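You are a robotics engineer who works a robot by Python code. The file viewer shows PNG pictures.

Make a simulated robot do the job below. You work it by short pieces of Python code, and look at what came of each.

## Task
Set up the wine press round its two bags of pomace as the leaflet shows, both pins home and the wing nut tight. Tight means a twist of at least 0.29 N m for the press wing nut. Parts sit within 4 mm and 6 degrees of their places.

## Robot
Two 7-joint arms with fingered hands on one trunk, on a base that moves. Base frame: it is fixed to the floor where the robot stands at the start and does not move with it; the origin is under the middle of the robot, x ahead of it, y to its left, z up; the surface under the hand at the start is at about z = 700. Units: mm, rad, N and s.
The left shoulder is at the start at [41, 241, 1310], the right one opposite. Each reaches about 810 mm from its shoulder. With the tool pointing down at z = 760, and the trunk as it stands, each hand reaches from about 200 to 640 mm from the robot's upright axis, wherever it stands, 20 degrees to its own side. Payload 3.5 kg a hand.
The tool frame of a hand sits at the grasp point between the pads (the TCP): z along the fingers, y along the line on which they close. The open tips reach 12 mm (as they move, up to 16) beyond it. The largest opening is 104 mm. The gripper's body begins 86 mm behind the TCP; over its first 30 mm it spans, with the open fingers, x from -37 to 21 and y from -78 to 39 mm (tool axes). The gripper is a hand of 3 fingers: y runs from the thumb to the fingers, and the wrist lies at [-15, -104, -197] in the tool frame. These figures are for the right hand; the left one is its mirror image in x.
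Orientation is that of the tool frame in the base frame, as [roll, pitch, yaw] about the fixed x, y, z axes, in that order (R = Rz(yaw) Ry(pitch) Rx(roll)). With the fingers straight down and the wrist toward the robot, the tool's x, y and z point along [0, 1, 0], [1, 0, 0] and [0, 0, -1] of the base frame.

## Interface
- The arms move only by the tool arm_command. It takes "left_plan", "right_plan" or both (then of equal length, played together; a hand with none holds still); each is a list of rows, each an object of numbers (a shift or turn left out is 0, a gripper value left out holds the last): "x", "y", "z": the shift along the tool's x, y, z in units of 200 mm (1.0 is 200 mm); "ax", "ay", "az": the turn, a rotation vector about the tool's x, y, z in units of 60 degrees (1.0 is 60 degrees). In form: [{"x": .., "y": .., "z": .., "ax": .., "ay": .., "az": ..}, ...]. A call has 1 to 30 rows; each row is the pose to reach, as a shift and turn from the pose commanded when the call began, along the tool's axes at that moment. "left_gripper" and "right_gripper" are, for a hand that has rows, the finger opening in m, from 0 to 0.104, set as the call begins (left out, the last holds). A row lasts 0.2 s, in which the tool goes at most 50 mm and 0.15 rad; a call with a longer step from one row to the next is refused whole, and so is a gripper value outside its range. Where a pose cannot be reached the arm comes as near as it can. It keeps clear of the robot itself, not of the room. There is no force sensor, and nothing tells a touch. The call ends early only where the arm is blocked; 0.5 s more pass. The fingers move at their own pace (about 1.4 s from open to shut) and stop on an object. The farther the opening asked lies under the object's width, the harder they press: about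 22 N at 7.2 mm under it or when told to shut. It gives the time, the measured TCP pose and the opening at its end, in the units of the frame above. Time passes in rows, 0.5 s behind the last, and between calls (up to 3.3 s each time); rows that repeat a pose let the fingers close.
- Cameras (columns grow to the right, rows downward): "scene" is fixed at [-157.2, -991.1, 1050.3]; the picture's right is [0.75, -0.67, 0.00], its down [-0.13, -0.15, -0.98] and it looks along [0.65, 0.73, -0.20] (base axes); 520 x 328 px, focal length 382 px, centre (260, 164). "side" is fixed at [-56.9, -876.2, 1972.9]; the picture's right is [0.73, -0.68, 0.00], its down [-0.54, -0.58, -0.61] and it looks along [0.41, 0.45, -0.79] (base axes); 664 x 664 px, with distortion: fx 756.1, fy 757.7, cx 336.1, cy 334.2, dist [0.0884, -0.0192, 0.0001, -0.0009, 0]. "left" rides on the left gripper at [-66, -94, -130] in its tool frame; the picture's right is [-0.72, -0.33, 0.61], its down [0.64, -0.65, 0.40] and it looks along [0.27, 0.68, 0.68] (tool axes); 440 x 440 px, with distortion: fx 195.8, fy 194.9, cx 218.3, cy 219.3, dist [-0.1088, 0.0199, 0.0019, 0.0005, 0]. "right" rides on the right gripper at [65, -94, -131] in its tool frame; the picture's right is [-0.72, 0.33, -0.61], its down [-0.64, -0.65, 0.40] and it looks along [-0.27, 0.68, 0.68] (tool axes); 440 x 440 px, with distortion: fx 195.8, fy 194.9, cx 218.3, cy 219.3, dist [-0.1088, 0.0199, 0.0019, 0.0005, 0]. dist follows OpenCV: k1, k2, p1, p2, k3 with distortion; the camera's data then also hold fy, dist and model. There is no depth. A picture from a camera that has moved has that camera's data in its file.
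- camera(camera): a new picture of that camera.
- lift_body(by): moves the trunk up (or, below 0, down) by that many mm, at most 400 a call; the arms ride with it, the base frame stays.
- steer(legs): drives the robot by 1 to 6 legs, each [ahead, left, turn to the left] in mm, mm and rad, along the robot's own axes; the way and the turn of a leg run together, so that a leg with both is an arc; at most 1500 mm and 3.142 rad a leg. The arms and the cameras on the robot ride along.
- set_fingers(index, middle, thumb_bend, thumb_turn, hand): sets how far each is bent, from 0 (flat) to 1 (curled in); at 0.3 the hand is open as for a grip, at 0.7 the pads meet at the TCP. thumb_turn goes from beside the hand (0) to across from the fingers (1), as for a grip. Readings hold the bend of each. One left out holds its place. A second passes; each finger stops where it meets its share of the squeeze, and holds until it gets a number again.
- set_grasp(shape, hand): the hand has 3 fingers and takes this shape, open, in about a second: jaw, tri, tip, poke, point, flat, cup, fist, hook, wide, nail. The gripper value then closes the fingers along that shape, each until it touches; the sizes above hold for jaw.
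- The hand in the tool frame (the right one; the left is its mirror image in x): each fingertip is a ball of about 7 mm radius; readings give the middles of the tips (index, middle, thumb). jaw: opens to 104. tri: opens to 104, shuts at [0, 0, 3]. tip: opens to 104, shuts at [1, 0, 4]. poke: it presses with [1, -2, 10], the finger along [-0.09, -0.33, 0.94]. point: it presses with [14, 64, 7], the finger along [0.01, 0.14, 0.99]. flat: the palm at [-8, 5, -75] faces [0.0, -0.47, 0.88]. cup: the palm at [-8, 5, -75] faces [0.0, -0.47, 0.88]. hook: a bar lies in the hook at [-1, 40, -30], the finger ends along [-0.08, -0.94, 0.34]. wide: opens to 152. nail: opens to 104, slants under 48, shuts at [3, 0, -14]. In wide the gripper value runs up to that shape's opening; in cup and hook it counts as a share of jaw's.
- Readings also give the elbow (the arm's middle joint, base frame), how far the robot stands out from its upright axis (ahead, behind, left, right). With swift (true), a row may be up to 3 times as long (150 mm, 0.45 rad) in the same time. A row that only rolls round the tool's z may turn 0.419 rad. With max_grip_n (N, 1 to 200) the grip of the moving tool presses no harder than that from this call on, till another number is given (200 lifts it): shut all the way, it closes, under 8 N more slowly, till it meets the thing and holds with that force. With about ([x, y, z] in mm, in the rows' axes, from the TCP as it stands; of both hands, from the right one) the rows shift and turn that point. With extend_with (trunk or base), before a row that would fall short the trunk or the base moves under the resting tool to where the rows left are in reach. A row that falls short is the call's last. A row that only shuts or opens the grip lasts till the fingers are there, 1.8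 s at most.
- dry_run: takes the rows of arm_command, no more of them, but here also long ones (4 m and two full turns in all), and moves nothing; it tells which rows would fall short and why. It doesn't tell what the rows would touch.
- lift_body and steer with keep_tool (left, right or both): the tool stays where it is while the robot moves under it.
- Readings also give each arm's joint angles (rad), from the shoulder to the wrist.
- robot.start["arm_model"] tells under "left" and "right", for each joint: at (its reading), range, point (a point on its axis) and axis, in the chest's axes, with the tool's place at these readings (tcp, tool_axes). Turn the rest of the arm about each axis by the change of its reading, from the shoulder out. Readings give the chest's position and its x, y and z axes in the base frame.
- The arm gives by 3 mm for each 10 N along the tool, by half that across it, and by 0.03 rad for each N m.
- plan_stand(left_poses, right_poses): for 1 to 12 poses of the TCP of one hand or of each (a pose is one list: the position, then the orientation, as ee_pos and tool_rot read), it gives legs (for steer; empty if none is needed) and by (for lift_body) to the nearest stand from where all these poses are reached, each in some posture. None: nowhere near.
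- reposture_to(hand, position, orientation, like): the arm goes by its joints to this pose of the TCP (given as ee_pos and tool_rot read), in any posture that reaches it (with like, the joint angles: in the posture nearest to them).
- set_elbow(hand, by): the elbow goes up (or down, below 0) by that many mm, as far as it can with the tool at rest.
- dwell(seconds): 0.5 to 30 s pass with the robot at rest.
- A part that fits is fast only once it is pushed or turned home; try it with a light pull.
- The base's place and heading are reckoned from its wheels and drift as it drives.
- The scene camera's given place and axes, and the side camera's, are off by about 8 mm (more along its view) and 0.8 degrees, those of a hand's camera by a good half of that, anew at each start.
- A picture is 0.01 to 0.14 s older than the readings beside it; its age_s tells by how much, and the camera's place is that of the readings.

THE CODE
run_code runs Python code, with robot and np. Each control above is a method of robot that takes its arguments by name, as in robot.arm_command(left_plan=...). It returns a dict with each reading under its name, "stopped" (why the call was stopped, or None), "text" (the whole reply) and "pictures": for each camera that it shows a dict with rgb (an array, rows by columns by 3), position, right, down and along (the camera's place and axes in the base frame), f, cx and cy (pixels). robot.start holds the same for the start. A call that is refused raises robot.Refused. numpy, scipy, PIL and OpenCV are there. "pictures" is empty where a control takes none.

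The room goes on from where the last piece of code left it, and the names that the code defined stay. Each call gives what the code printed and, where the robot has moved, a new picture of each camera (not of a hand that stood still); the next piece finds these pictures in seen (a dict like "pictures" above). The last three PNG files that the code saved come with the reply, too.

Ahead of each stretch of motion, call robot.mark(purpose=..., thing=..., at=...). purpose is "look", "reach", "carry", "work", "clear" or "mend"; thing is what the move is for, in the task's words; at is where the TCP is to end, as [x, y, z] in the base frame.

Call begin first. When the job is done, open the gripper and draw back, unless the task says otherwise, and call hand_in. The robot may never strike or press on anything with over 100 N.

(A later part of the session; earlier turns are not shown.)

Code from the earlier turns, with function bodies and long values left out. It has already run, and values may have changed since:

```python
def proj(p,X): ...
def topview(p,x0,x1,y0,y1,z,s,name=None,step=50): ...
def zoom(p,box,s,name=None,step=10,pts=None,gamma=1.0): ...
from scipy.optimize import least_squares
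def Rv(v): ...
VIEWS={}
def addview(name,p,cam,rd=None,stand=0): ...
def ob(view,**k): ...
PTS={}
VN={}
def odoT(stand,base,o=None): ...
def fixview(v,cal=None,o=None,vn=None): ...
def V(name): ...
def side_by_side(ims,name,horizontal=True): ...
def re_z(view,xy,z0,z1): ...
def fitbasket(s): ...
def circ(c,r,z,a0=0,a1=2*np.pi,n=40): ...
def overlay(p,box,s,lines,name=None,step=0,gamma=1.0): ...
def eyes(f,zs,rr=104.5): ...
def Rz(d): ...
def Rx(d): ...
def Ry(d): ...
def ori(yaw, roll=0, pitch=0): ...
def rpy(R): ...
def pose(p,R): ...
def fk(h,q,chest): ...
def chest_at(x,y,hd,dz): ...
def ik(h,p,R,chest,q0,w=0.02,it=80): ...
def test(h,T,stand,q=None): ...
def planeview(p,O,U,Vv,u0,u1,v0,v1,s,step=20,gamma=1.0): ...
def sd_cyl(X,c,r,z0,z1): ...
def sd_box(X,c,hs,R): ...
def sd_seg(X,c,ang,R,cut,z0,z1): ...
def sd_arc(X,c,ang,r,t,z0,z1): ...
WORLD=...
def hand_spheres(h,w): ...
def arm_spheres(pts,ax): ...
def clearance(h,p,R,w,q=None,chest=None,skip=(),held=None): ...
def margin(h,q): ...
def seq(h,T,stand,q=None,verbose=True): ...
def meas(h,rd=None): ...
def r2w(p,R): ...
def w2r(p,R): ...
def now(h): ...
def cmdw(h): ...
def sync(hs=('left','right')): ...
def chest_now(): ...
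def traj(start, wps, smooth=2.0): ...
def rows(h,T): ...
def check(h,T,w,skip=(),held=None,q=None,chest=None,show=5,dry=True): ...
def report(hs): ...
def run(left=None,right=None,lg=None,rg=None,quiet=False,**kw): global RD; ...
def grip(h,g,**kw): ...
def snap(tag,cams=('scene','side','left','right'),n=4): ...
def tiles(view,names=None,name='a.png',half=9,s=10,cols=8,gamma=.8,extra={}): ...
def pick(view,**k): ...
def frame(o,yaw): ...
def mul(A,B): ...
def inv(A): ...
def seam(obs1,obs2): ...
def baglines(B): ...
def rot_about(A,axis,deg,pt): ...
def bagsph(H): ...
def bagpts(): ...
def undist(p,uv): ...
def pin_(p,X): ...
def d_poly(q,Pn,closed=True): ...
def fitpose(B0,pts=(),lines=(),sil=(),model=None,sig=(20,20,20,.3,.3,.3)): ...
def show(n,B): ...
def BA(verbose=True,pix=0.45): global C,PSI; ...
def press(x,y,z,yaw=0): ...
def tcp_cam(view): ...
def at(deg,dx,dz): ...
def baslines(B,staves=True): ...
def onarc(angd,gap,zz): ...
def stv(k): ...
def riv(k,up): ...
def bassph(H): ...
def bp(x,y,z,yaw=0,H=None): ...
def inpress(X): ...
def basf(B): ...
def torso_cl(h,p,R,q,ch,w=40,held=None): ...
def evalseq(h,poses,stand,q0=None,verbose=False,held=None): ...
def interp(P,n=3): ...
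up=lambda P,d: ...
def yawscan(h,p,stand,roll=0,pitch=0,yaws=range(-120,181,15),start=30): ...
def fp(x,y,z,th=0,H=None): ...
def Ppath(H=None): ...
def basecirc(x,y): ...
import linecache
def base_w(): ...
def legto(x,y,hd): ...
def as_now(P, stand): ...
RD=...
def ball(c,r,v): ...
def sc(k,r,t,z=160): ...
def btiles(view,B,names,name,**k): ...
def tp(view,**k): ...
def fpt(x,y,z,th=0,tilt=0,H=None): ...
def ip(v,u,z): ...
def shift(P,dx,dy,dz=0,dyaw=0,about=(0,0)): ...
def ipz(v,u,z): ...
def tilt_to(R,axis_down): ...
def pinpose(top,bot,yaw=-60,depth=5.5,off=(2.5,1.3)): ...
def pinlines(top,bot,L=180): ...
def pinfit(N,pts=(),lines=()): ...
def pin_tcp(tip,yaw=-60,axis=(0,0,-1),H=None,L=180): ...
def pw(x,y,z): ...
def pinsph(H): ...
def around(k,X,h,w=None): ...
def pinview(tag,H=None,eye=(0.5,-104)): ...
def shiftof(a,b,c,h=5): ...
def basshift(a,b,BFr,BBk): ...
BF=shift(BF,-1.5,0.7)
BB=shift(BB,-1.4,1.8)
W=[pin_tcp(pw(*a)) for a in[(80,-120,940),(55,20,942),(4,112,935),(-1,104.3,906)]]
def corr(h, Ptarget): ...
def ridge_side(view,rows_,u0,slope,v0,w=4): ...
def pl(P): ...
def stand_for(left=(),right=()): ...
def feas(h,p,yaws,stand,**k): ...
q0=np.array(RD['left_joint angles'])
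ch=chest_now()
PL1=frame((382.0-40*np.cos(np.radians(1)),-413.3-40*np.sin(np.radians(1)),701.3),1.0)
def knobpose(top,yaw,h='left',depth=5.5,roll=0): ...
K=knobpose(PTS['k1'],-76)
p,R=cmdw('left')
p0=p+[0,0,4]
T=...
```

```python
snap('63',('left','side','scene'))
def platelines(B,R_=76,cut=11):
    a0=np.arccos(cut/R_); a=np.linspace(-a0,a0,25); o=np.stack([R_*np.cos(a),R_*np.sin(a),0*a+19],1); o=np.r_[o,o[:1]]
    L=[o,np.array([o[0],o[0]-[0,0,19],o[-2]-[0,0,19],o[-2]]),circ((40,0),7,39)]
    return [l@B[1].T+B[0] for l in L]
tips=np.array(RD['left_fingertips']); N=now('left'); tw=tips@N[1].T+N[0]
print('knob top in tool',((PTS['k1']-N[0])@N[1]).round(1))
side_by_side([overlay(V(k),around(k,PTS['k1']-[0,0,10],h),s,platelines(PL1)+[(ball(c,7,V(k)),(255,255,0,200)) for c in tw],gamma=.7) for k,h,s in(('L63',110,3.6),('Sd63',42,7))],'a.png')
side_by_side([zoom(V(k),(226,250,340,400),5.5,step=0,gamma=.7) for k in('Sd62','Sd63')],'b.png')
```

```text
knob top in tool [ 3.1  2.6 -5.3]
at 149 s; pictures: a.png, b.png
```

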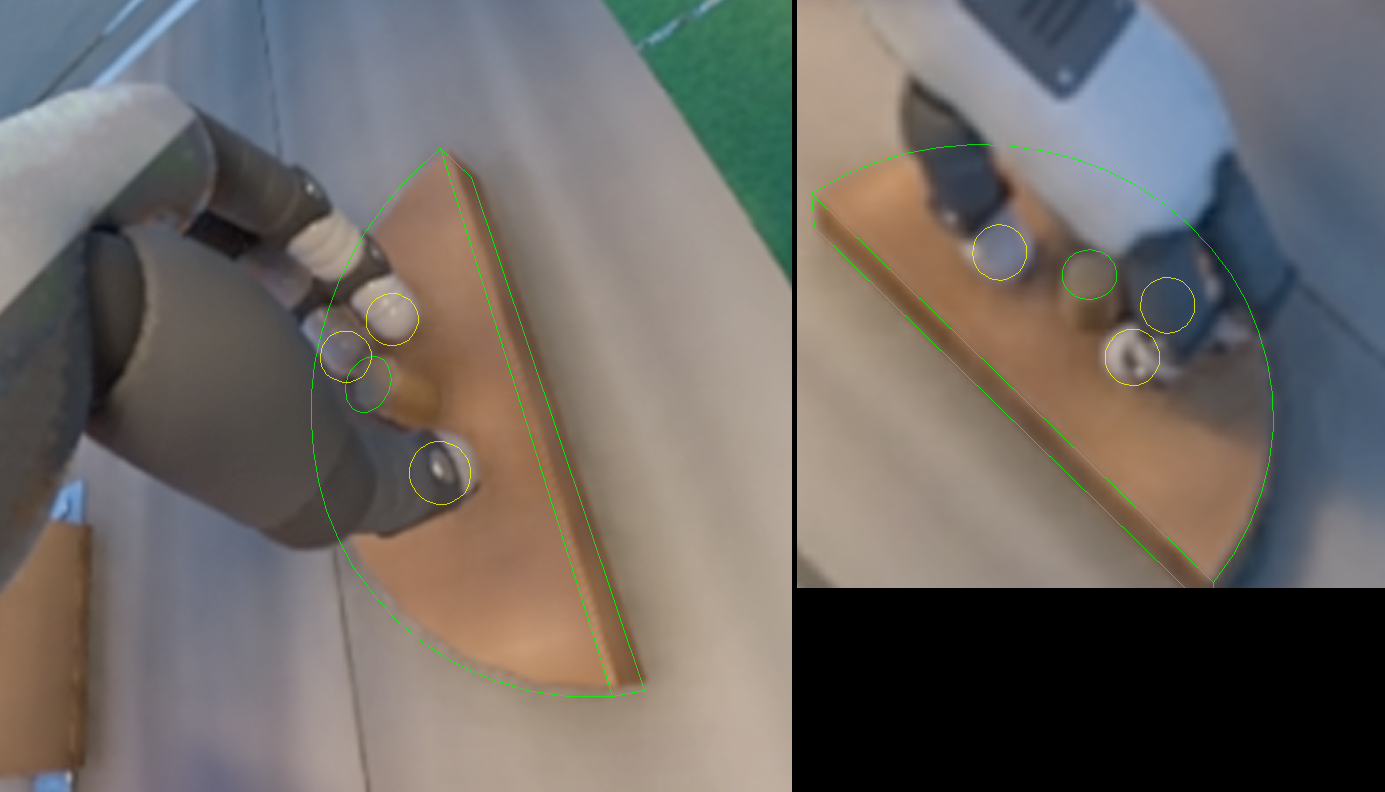

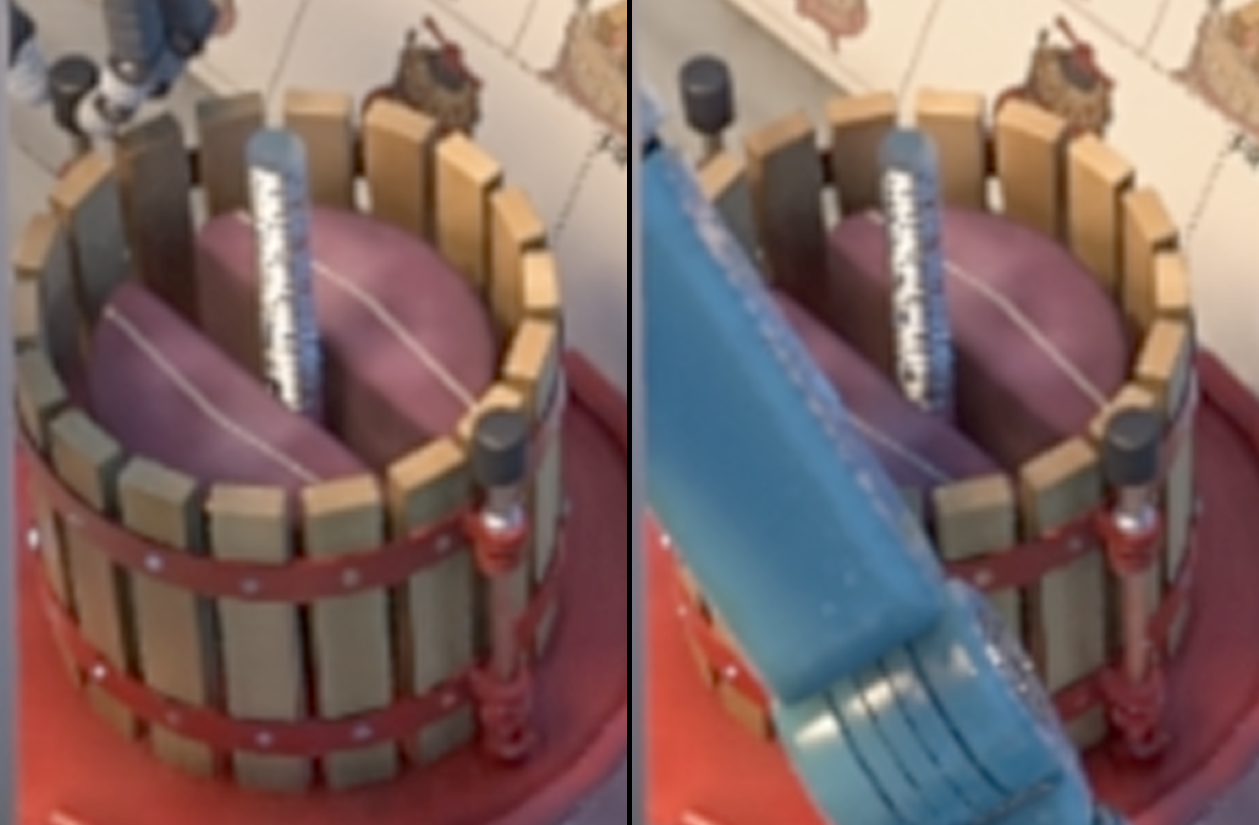

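```python
p,R=cmdw('left'); p=p+R@np.array([0.8,1.3,0])
run(left=[(p,R)],lg=0,max_grip_n=14)
if RD['left_grip_width']>14: run(left=[(p,R)]*2)
print(RD['left_fingertips'])
if not RD['stopped'] and 4<RD['left_grip_width']<14:
    T=traj((p,R),[(p+[0,0,14],R,9),(p+[8,0,100],R,30)],smooth=1.5)
    robot.mark(purpose='carry',thing='half plate',at=pw(40,0,918).round(0).tolist())
    HPL=mul(inv(now('left')),PL1)
    run(left=T)
    print(RD['left_fingertips'])
```

```text
left at [ 380.6 -413.4  735. ] off cmd [-0.4  0.7  1. ] rot deg [-0.09 -0.26  0.02] grip 17.4 q [ 0.66  0.86 -1.71  1.66  0.11 -0.27  0.73] elbow [346.0, -102.9, 1131.7]
t 149.5 chest [56.3, -476.6, 1314.0] [34.4, -469.6, -0.353]
left at [ 380.6 -413.5  734.9] off cmd [-0.4  0.6  0.9] rot deg [-0.09 -0.26  0.02] grip 4.8 q [ 0.66  0.86 -1.71  1.66  0.11 -0.27  0.73] elbow [346.0, -102.9, 1131.7]
t 150.6 chest [56.3, -476.6, 1314.0] [34.4, -469.6, -0.353]
[[-6.5, 9.0, 3.9], [11.1, 11.1, 3.9], [-0.2, -9.3, 2.7]]
left at [ 385.8 -415.4  835.8] off cmd [-3.2 -1.3  1.8] rot deg [-0.09 -0.26  0.02] grip 4.8 q [ 0.96  1.04 -1.87  2.05  0.3  -0.45  0.68] elbow [369.8, -77.5, 1194.0]
t 152.3 chest [56.6, -476.6, 1310.9] [34.4, -469.6, -0.353]
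[[-5.9, 9.0, 2.5], [11.1, 11.1, 3.9], [-0.2, -9.3, 2.7]]
at 152 s; pictures: scene, left, side
```

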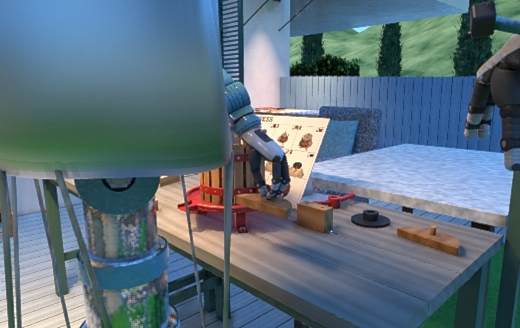

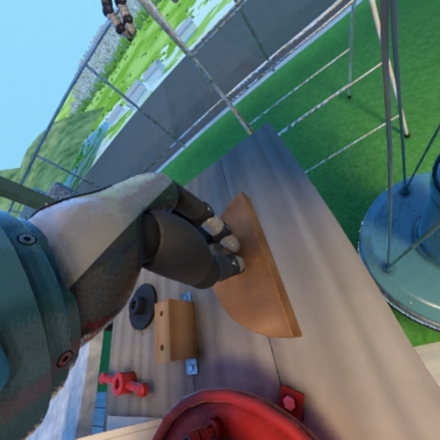

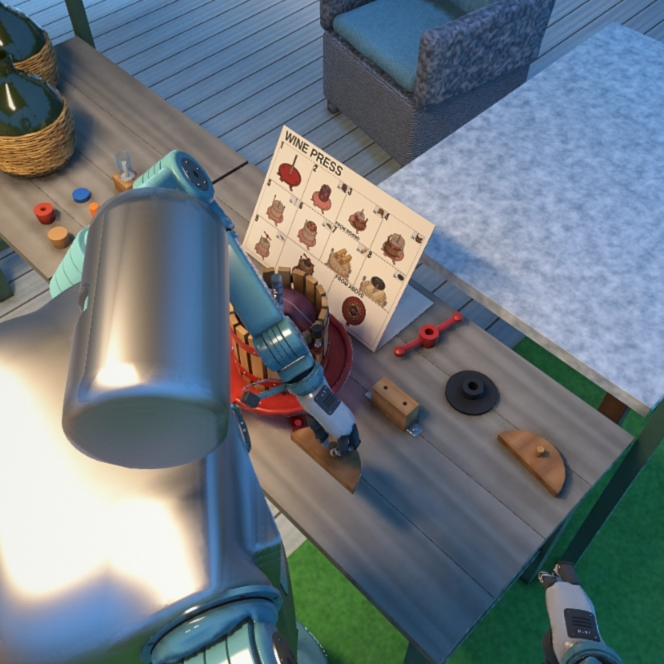

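```python
snap('64',('left','side','scene'))
B=mul(now('left'),HPL)
side_by_side([overlay(V(k),around(k,B[1]@[35,0,15]+B[0],h),s,platelines(B),gamma=.7,step=10) for k,h,s in(('L64',95,4.4),('Sd64',45,7))],'a.png')
overlay(V('S64'),around('S64',B[1]@[35,0,15]+B[0],22,40),12,platelines(B),'b.png',gamma=.7,step=10)
```

```text
at 152 s; pictures: a.png, b.png
```

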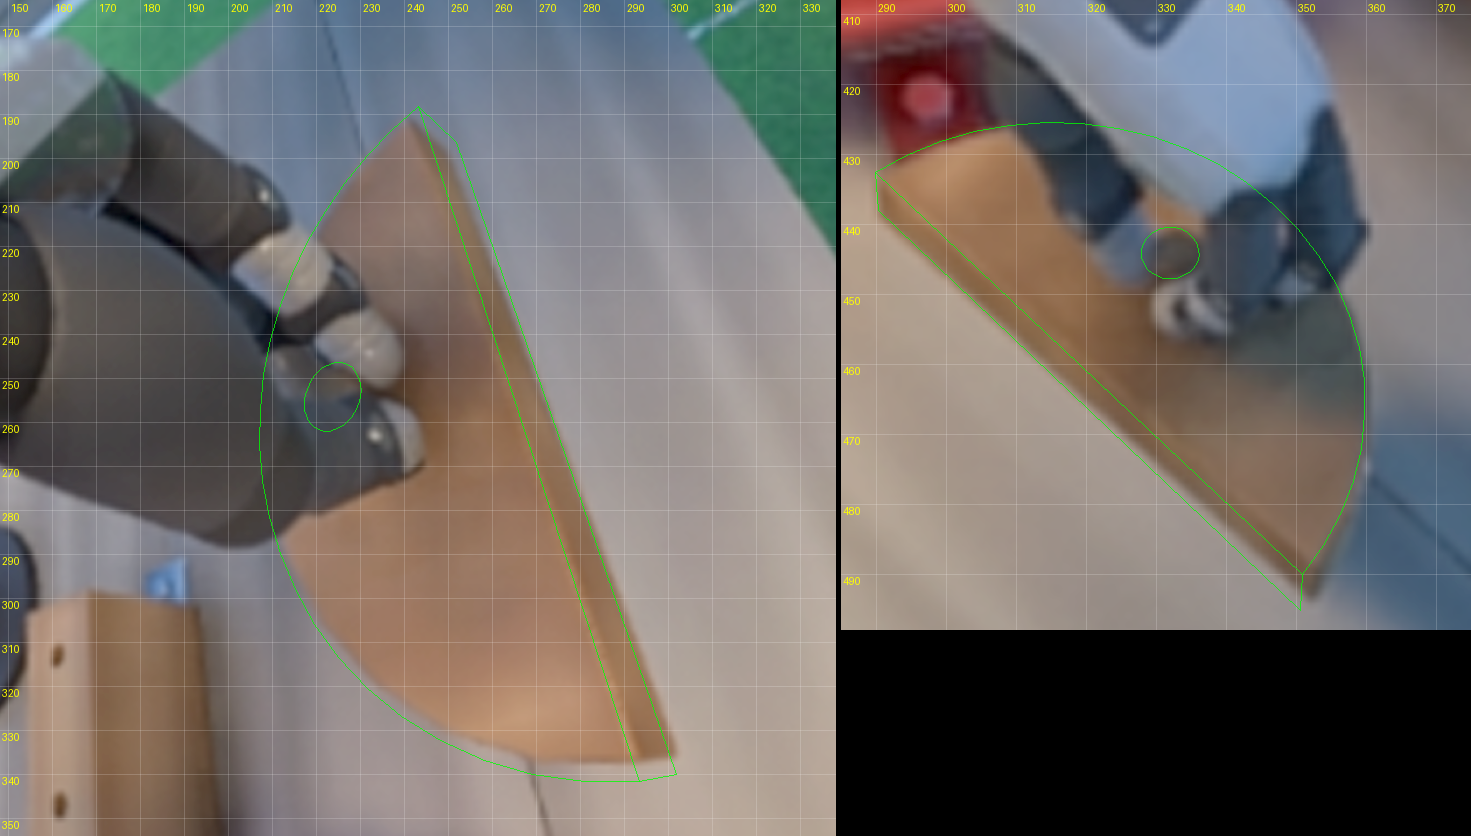

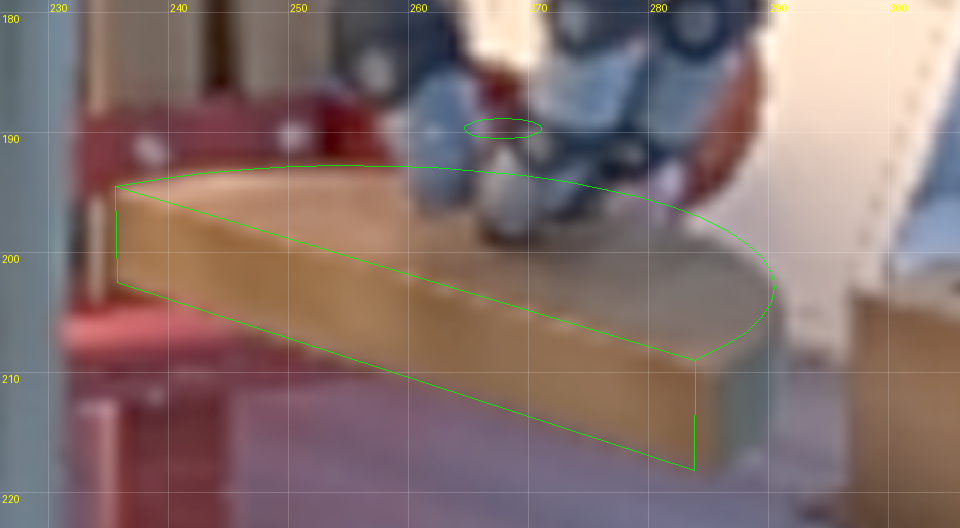

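```python
PC={'At':np.array([11,-74.5,19.]),'Ab':np.array([11,-74.5,0.]),'Bt':np.array([11,74.5,19.]),'Bb':np.array([11,74.5,0.]),'K':np.array([40,0,39.])}
def parc(z=19,R_=75.3):
    a0=np.arccos(11/R_); a=np.linspace(-a0,a0,60); return np.stack([R_*np.cos(a),R_*np.sin(a),0*a+z],1)
Bp=fitpose(B,pts=[('L64',PC['At'],(241.0,190.3)),('L64',PC['Bt'],(293.7,337.3)),('L64',PC['Bb'],(302.2,336.2)),('Sd64',PC['At'],(352.5,488.7)),('Sd64',PC['Bt'],(290.3,432.3)),('Sd64',PC['K'],(332.0,444.3))],lines=[('L64',parc(),[(214,291),(235,321.5),(264,336),(222,211)]),('Sd64',parc(),[(305,426.8),(360.7,466)])])
show('plate',Bp)
HPL=mul(inv(now('left')),Bp)
def platesph(H):
    o=np.r_[parc(5,70)[::4],[[16,y,5] for y in np.linspace(-68,68,15)]]; o=np.r_[o,o+[0,0,9]]
    return np.c_[o@H[1].T+H[0],np.full(len(o),5.)]
def ppose(x,y,z,yaw=0,H=None): return mul(press(x,y,z,yaw),inv(HPL if H is None else H))
W=[ppose(-90,-235,935),ppose(5,-170,962),ppose(16,-40,960),ppose(6,0,952),ppose(2,0.5,930)]
T=traj(cmdw('left'),[(W[0][0],W[0][1],36),(W[1][0],W[1][1],38),(W[2][0],W[2][1],36),(W[3][0],W[3][1],22),(W[4][0],W[4][1],12)],smooth=2)
check('left',T,6,skip=('pl1',),held=platesph(HPL),show=7)
robot.mark(purpose='carry',thing='half plate',at=pw(40,0,918).round(0).tolist())
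run(left=T)
```

```text
Traceback (most recent call last):
  File "code153", line 4, in <module>
    Bp=fitpose(B,pts=[('L64',PC['At'],(241.0,190.3)),('L64',PC['Bt'],(293.7,337.3)),('L64',PC['Bb'],(302.2,336.2)),('Sd64',PC['At'],(352.5,488.7)),('Sd64',PC['Bt'],(290.3,432.3)),('Sd64',PC['K'],(332.0,444.3))],lines=[('L64',parc(),[(214,291),(235,321.5),(264,336),(222,211)]),('Sd64',parc(),[(305,426.8),(360.7,466)])])
  File "code36", line 28, in fitpose
    s=least_squares(f,np.zeros(6),x_scale=[1,1,1,.01,.01,.01],diff_step=None); print('res',s.fun[:-6].round(1)); return mk(s.x)
  File "code36", line 23, in f
    Pn=pin_(vs[v],np.array(L)@B[1].T+B[0]); r+=[d_poly(q,Pn,False) for q in undist(vs[v],us)]
                                                                            ~~~~~~^^^^^^^^^^
  File "code36", line 8, in undist
    return cv2.undistortPointsIter(np.array(uv,float).reshape(-1,1,2),K(p),D(p),None,None,(3,100,1e-10)).reshape(-1,2)*p['f']
                                                                      ~^^^
TypeError: 'tuple' object is not callable
at 152 s; pictures: none, as the robot has not moved
```

```python
snap('65',('left','side','scene'))
B=mul(now('left'),HPL); show('pred',mul(inv(press(0,0,0)),B))
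stl=lambda:[(l,(255,255,0,200)) for l in baslines(BB)[:-4]+baslines(BF)[:-4] if np.ptp(l[:,2])<5]
overlay(V('L65'),(190,165,390,365),6,platelines(B)+stl(),'a.png',gamma=.7,step=10)
side_by_side([overlay(V('Sd65'),(235,250,345,345),8,platelines(B)+stl(),gamma=.7,step=10),overlay(V('S65'),(228,110,278,155),12,platelines(B),gamma=.7,step=10)],'b.png')
```

```text
pred [-142.6 -242.6  802.2] xyz deg [ 0.   0.  -0.6]
at 152 s; pictures: a.png, b.png
```

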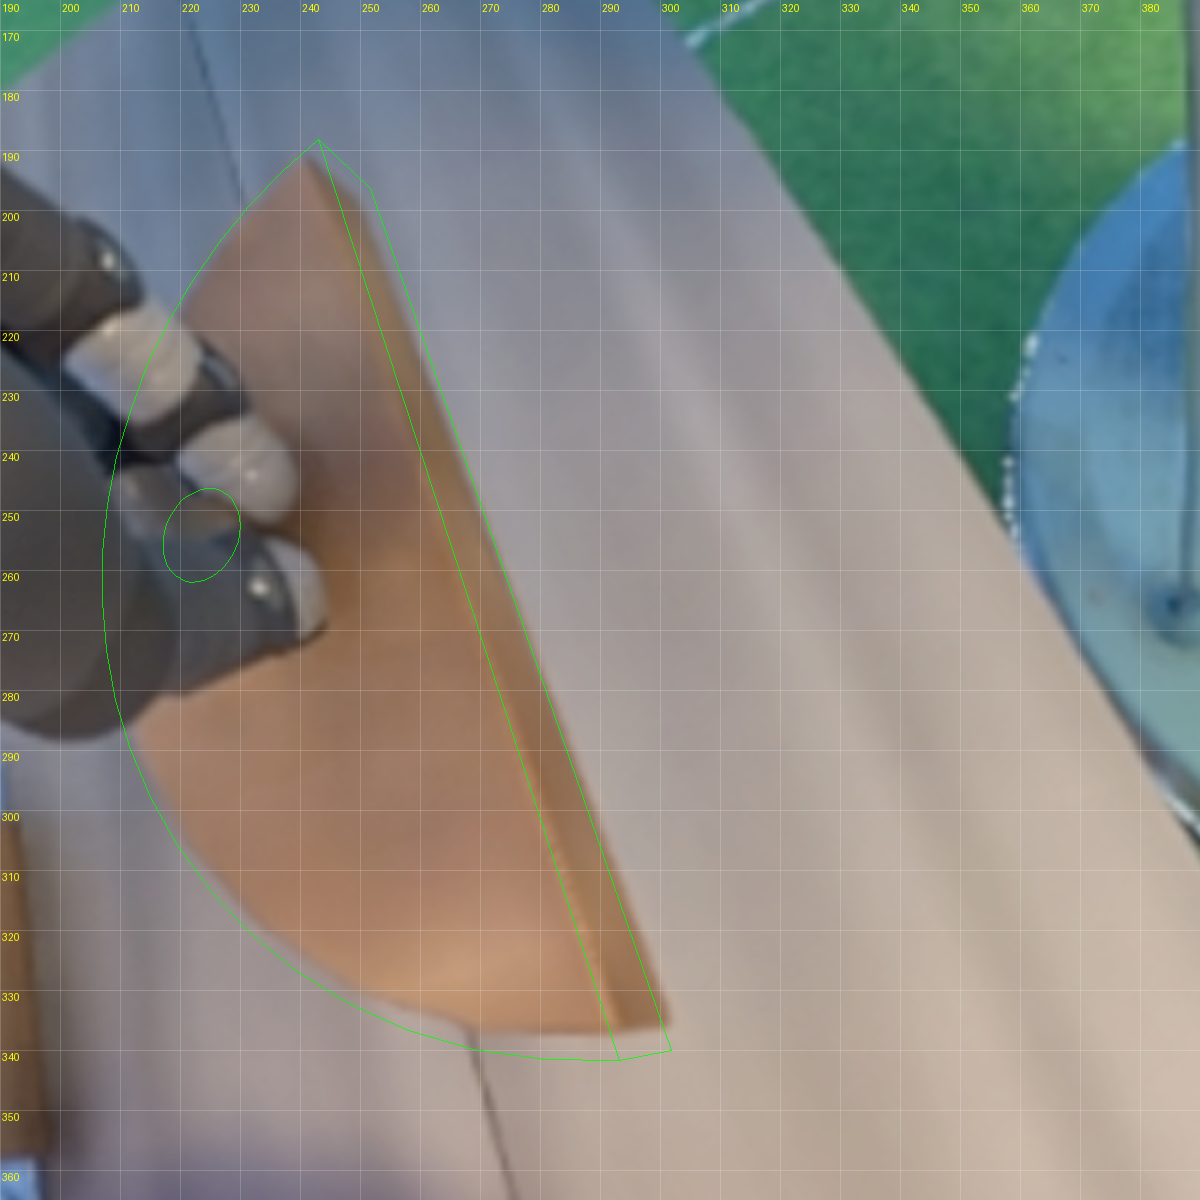

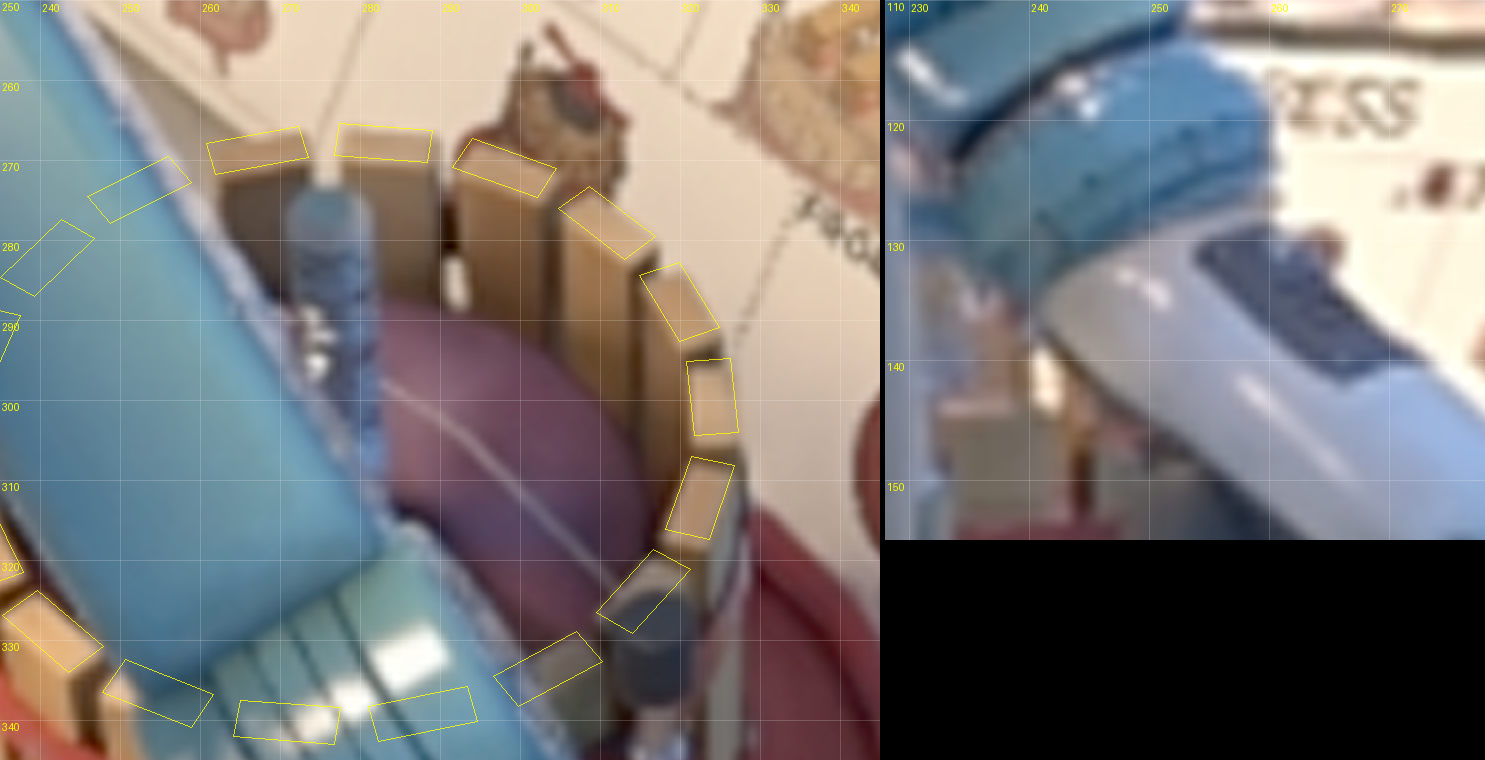

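```python
for k,v in linecache.cache.items():
    if k.startswith('code'):
        for i,l in enumerate(v[2]):
            if l.startswith('def K(') : print(k,''.join(v[2][i:i+2])); exec(l if l.rstrip().endswith(')') and 'return' in l else ''.join(v[2][i:i+2]))
import re
defs=set()
for k,v in linecache.cache.items():
    if k.startswith('code'):
        for l in v[2]:
            m=re.match(r'def (\w+)\(',l)
            if m: defs.add(m.group(1))
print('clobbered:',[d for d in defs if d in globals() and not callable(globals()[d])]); print(sorted(d for d in defs if len(d)<=3))
B=mul(now('left'),HPL)
Bp=fitpose(B,pts=[('L64',PC['At'],(241.0,190.3)),('L64',PC['Bt'],(293.7,337.3)),('L64',PC['Bb'],(302.2,336.2)),('Sd64',PC['At'],(352.5,488.7)),('Sd64',PC['Bt'],(290.3,432.3)),('Sd64',PC['K'],(332.0,444.3))],lines=[('L64',parc(),[(214,291),(235,320),(264,334.5),(222,214)]),('Sd64',parc(),[(305,426.8),(360.7,466)])])
show('plate',Bp)
HPL=mul(inv(now('left')),Bp)
def platesph(H):
    o=np.r_[parc(5,70)[::4],[[16,y,5] for y in np.linspace(-68,68,15)]]; o=np.r_[o,o+[0,0,9]]
    return np.c_[o@H[1].T+H[0],np.full(len(o),5.)]
def ppose(x,y,z,yaw=0,H=None): return mul(press(x,y,z,yaw),inv(HPL if H is None else H))
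W=[ppose(-90,-235,935),ppose(5,-170,962),ppose(16,-40,960),ppose(6,0,952),ppose(2,0.5,930)]
T=traj(cmdw('left'),[(W[0][0],W[0][1],36),(W[1][0],W[1][1],38),(W[2][0],W[2][1],36),(W[3][0],W[3][1],22),(W[4][0],W[4][1],12)],smooth=2)
check('left',T,6,skip=('pl1',),held=platesph(HPL),show=7)
```

```text
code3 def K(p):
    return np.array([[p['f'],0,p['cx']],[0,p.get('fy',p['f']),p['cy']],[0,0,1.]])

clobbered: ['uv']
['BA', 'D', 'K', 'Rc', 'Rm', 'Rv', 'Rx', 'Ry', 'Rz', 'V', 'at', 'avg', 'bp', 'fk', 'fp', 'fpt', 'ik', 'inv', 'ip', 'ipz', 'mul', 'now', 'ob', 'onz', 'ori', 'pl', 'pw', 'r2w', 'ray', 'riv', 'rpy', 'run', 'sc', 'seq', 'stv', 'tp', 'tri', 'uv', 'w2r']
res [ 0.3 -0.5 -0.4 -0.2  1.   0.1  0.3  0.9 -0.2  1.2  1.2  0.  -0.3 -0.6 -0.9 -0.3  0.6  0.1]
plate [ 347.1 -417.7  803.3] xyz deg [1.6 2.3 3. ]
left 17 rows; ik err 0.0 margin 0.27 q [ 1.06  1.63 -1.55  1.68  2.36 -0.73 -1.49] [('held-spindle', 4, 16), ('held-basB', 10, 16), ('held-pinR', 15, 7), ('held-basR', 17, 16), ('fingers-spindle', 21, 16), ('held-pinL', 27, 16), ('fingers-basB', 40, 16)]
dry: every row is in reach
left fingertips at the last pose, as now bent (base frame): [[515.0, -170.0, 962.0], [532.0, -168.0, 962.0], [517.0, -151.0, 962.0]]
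at 152 s; pictures: scene, side
```

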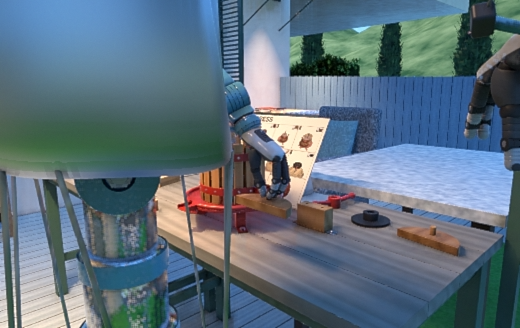

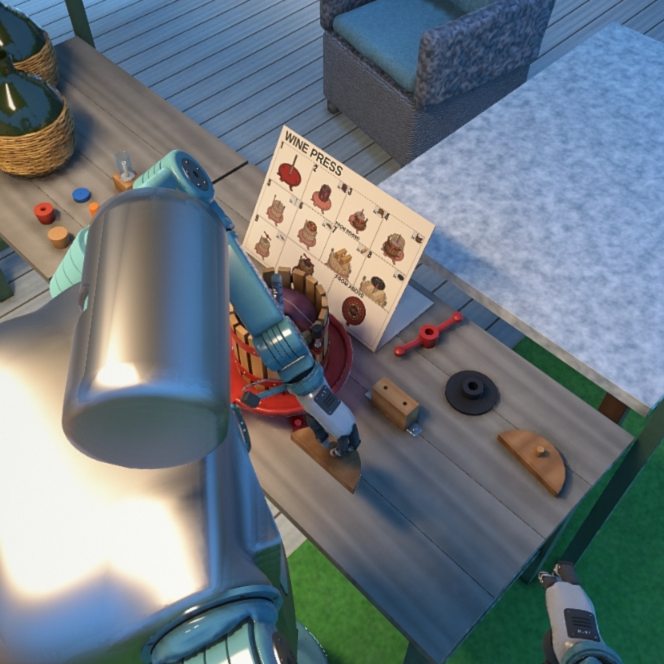

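```python
W=[ppose(-90,-235,938),ppose(8,-170,966),ppose(19,-40,964),ppose(10,0,955),ppose(5,0.5,932)]
T=traj(cmdw('left'),[(W[0][0],W[0][1],36),(W[1][0],W[1][1],38),(W[2][0],W[2][1],36),(W[3][0],W[3][1],22),(W[4][0],W[4][1],12)],smooth=2)
robot.mark(purpose='carry',thing='half plate',at=pw(40,0,918).round(0).tolist())
run(left=T)
```

```text
left at [ 523.  -166.7  969.4] off cmd [-2.2 -0.2  3.3] rot deg [0.04 0.16 0.06] grip 4.5 q [ 1.57  1.64 -2.01  1.69  2.29 -0.76 -1.44] elbow [267.6, 23.3, 1299.5]
t 156.1 chest [56.7, -476.5, 1310.6] [34.4, -469.6, -0.353]
at 156 s; pictures: scene, left, side
```

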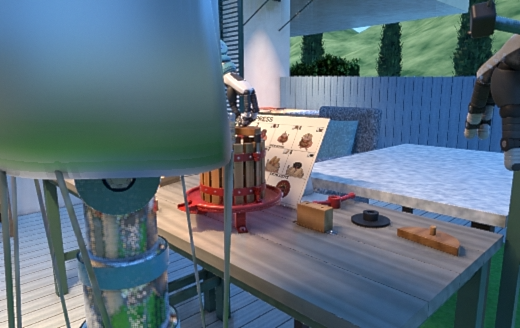

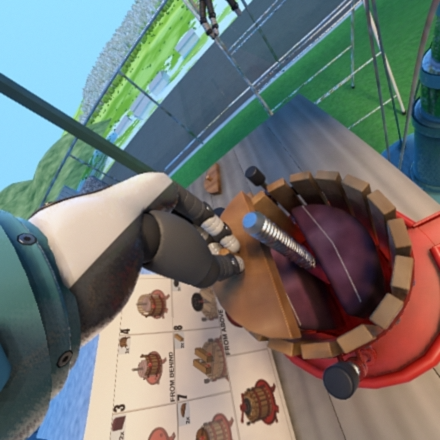

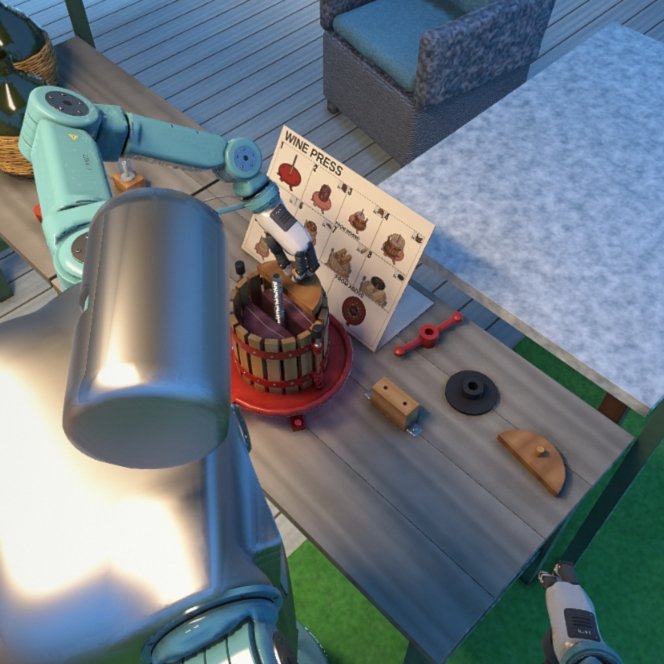

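```python
snap('65',('left','side','scene'))
B=mul(now('left'),HPL); show('pred',mul(inv(press(0,0,0)),B))
overlay(V('L65'),(190,165,390,365),6,platelines(B,75.3)+stl(),'a.png',gamma=.7,step=10)
side_by_side([overlay(V('Sd65'),(235,250,345,345),8,platelines(B,75.3)+stl(),gamma=.7,step=10),overlay(V('S65'),(228,110,278,155),12,platelines(B,75.3),gamma=.7,step=10)],'b.png')
```

```text
pred [  2.7   0.3 935.4] xyz deg [0.  0.2 0.1]
at 156 s; pictures: a.png, b.png
```

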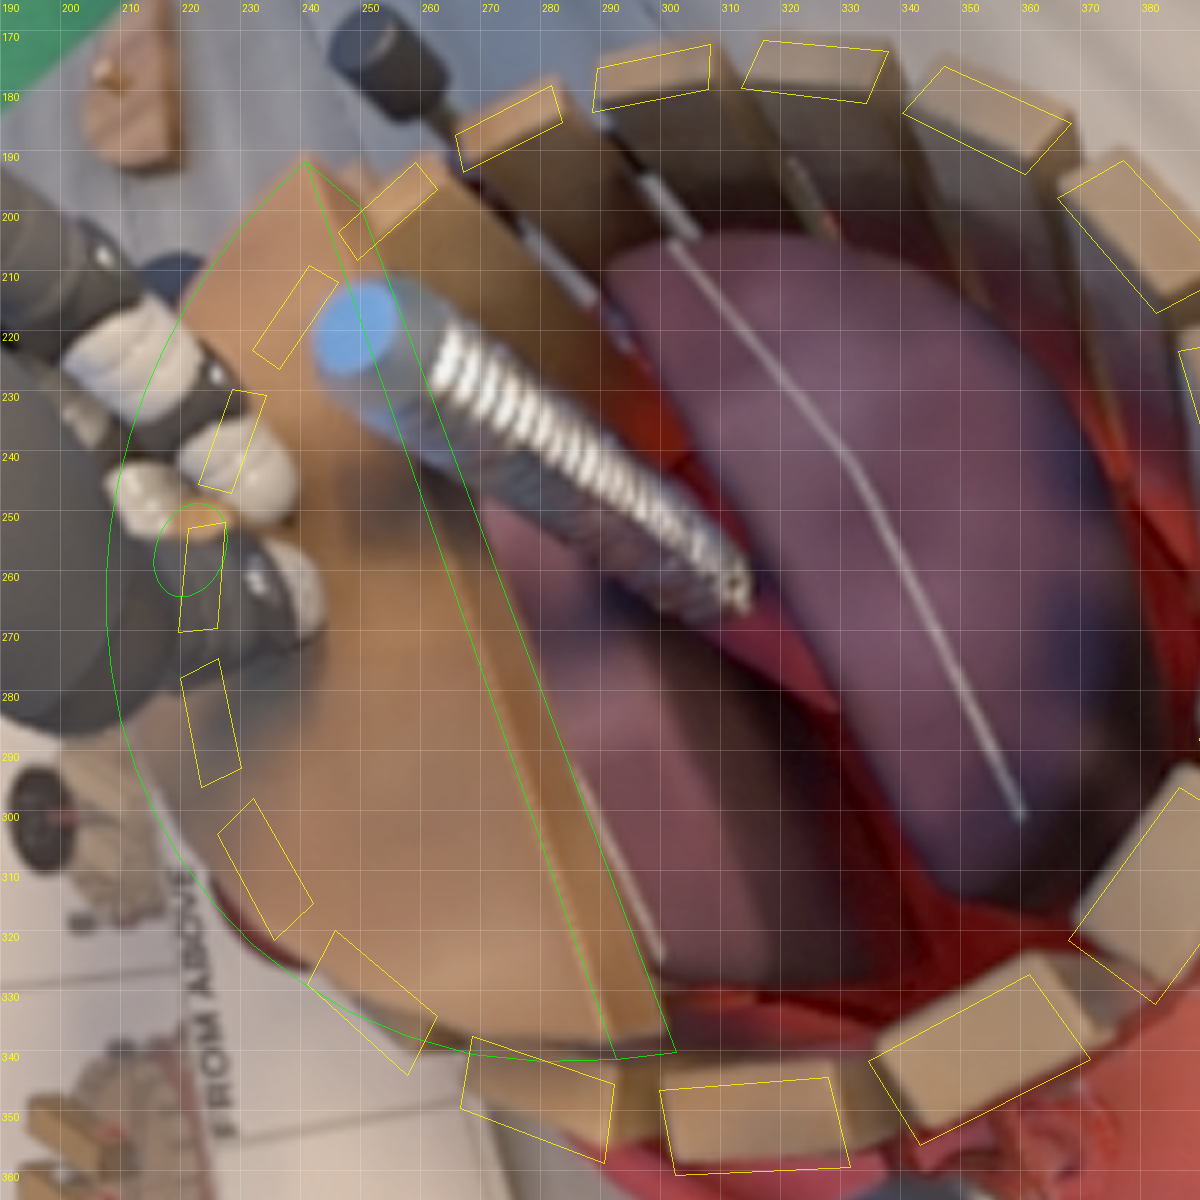

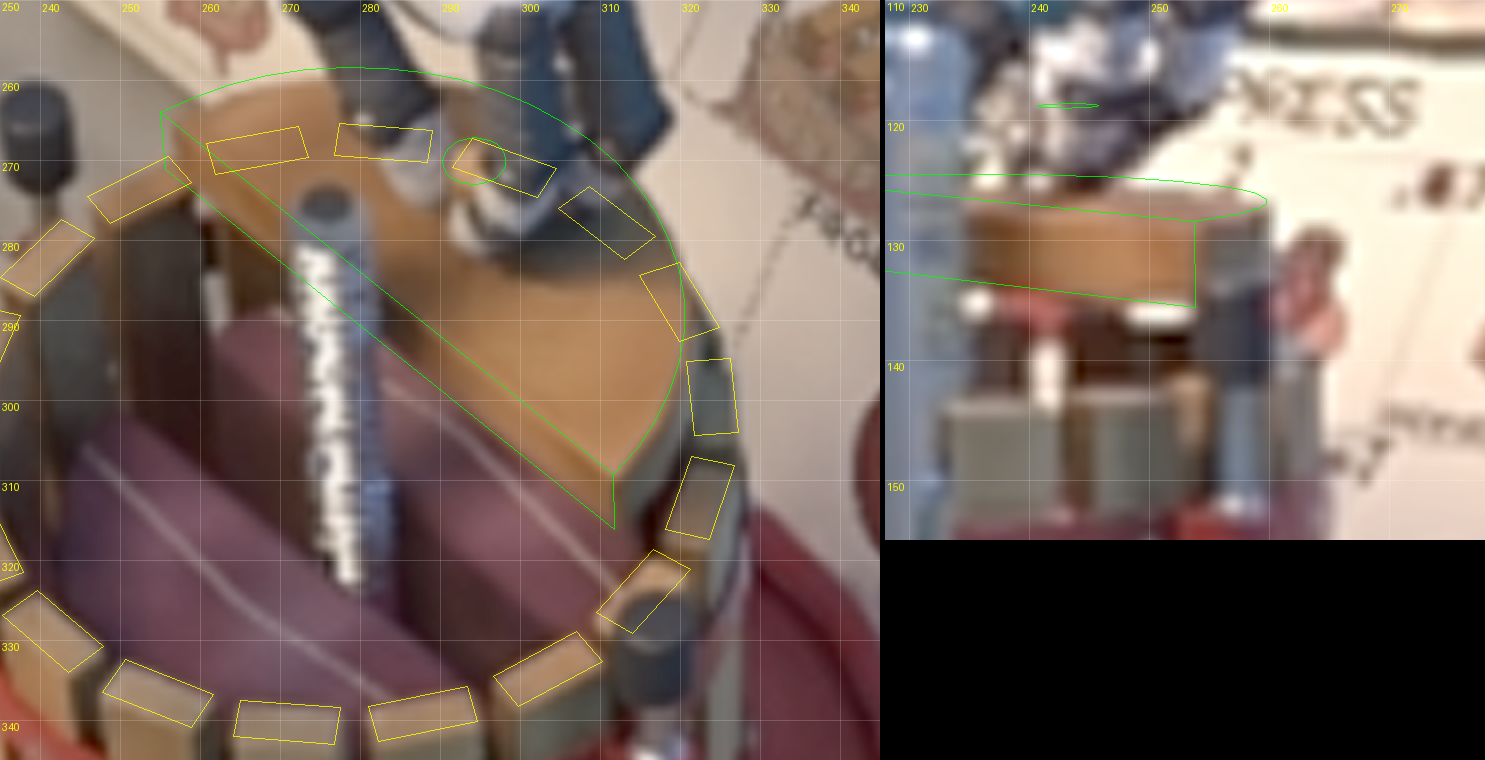

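```python
from scipy.ndimage import map_coordinates,gaussian_filter1d
def samples(polys,step=4,trim=.15):
    X=[];D_=[]
    for L in polys:
        L=np.array(L,float)
        for a,b in zip(L[:-1],L[1:]):
            l=np.linalg.norm(b-a); n=max(1,int(l*(1-2*trim)/step))
            for t in (trim+(1-2*trim)*(np.arange(n)+.5)/n): X.append(a+(b-a)*t); D_.append((b-a)/l)
    return np.array(X),np.array(D_)
def findedge(p,Xw,Dw,rng,minc=5):
    u=proj(p,Xw); t=proj(p,Xw+Dw*.5)-u; t/=np.linalg.norm(t,axis=1)[:,None]; n=np.stack([-t[:,1],t[:,0]],1)
    s=np.arange(-rng-1.5,rng+1.51,.1); im=p['rgb'].astype(float); prof=0
    for o in(-.8,0,.8):
        q=u[:,None,:]+s[None,:,None]*n[:,None,:]+o*t[:,None,:]
        prof=prof+np.stack([map_coordinates(im[...,c],[q[...,1],q[...,0]],order=3,mode='nearest') for c in range(3)],-1)/3
    g=np.linalg.norm(gaussian_filter1d(prof,4,axis=1,order=1),axis=2)*10
    pk=(g>=np.roll(g,1,1))&(g>=np.roll(g,-1,1))&(np.abs(s)<=rng); w=np.where(pk,np.minimum(g,40)*np.exp(-.5*(s/(rng*.7))**2),0)
    i=w.argmax(1); gi=g[np.arange(len(i)),i]; H,W=im.shape[:2]
    ok=(w.max(1)>0)&(gi>minc)&(u[:,0]>3)&(u[:,1]>3)&(u[:,0]<W-4)&(u[:,1]<H-4)
    return u+n*s[i][:,None],n,ok
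def edgefit(B0,items,pts=(),rngs=(3.5,2.5,1.5,1.2),sig=(6,6,6,.06,.06,.06),cam=None,step=4,trim=.15):
    # items: (view,polylines in the object's frame); with cam the object stays and the hand view's pose is fitted
    S_=[(v,)+samples(L,step,trim) for v,L in items]; x=np.zeros(6); vn0=VN.get(cam,np.zeros(6)).copy() if cam else None
    def get(x):
        if cam: return B0,{cam:fixview(VIEWS[cam],vn=vn0+x)}
        return (B0[0]+x[:3],Rv(x[3:])@B0[1]),vs
    if not cam: vs={v:V(v) for v in {i[0] for i in list(items)+list(pts)}}
    for r in rngs:
        B,W=get(x); F=[findedge(W[v],X@B[1].T+B[0],D_@B[1].T,r) for v,X,D_ in S_]
        def f(x):
            B,W=get(x); e=[((proj(W[v],X@B[1].T+B[0])-q)*n).sum(1)[ok] for (v,X,D_),(q,n,ok) in zip(S_,F)]
            e+=[2*(proj(W[v],B[1]@np.array(X,float)+B[0])[0]-u) for v,X,u in pts]
            return np.concatenate(e+[.5*x/np.array(sig)])
        s=least_squares(f,x,x_scale=[1,1,1,.01,.01,.01],loss='cauchy',f_scale=max(.5,r/4)); x=s.x
    e=s.fun[:-6]; print('edgefit n',len(e),'med',np.median(abs(e)).round(2),'x',x[:3].round(1),np.degrees(x[3:]).round(2))
    if cam: VN[cam]=vn0+x; return x
    return get(x)[0]
def stavetops(B=None,ks=range(9)):
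    L=[np.array([sc(k,80,-11),sc(k,90,-11),sc(k,90,11),sc(k,80,11),sc(k,80,-11)]) for k in ks]
    return L if B is None else [l@B[1].T+B[0] for l in L]
I0=(np.zeros(3),np.eye(3))
BF=edgefit(BF,[('Sd62',stavetops(ks=range(1,9)))],sig=(3,3,.2,.001,.001,.02),step=3); show('BF',mul(inv(press(0,0,0,0)),BF))
BB=edgefit(BB,[('Sd63',stavetops(ks=range(1,9)))],sig=(3,3,.2,.001,.001,.02),step=3); show('BB',mul(inv(press(0,0,0,0)),BB))
edgefit(I0,[('L65',stavetops(BF))],pts=[('L65',PTS['tip'],(249.2,219.7))],cam='L65',sig=(2,2,2,.004,.004,.004),step=3)
def pedge(a0,a1,z=19,R_=75.3): a=np.radians(np.linspace(a0,a1,max(2,int(abs(a1-a0)/6)))); return np.stack([R_*np.cos(a),R_*np.sin(a),0*a+z],1)
def fl(y0,y1,z): return np.array([[11,y0,z],[11,y1,z]],float)
Bp=edgefit(B,[('L65',[pedge(25,80),pedge(-80,-45),fl(5,74,19),fl(10,74,0),fl(-74,-52,19)]),('Sd65',[pedge(48,80),pedge(-80,-35),fl(-74,0,19),fl(-74,0,0),fl(35,74,19),fl(35,74,0)]),('S65',[fl(-74,-10,0),fl(-74,-10,19)])],trim=.05)
show('plate',mul(inv(press(0,0,0)),Bp))
overlay(V('L65'),(190,165,390,365),6,platelines(Bp,75.3)+stl(),'a.png',gamma=.7,step=0)
side_by_side([overlay(V('Sd65'),(235,250,345,345),8,platelines(Bp,75.3)+stl(),gamma=.7,step=0),overlay(V('S65'),(228,110,278,155),12,platelines(Bp,75.3),gamma=.7,step=0)],'b.png')
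```

```text
edgefit n 111 med 0.29 x [-0.9 -0.8  0. ] [ 0.01 -0.   -0.01]
BF [ -2.   -0.4 760.5] xyz deg [  -0.    0. -180.]
edgefit n 111 med 0.2 x [-0.9 -1.   0. ] [ 0.   -0.   -0.76]
BB [ -2.4   0.1 761.4] xyz deg [ 0.1 -0.  -0.3]
edgefit n 120 med 0.23 x [ 1.1  1.6 -1. ] [-0.38  0.37 -0.09]
edgefit n 153 med 0.22 x [ 1.  -1.  -2.4] [-1.02 -1.85 -0.69]
plate [  3.7  -0.7 933. ] xyz deg [-1.  -1.7 -0.6]
at 156 s; pictures: a.png, b.png
```

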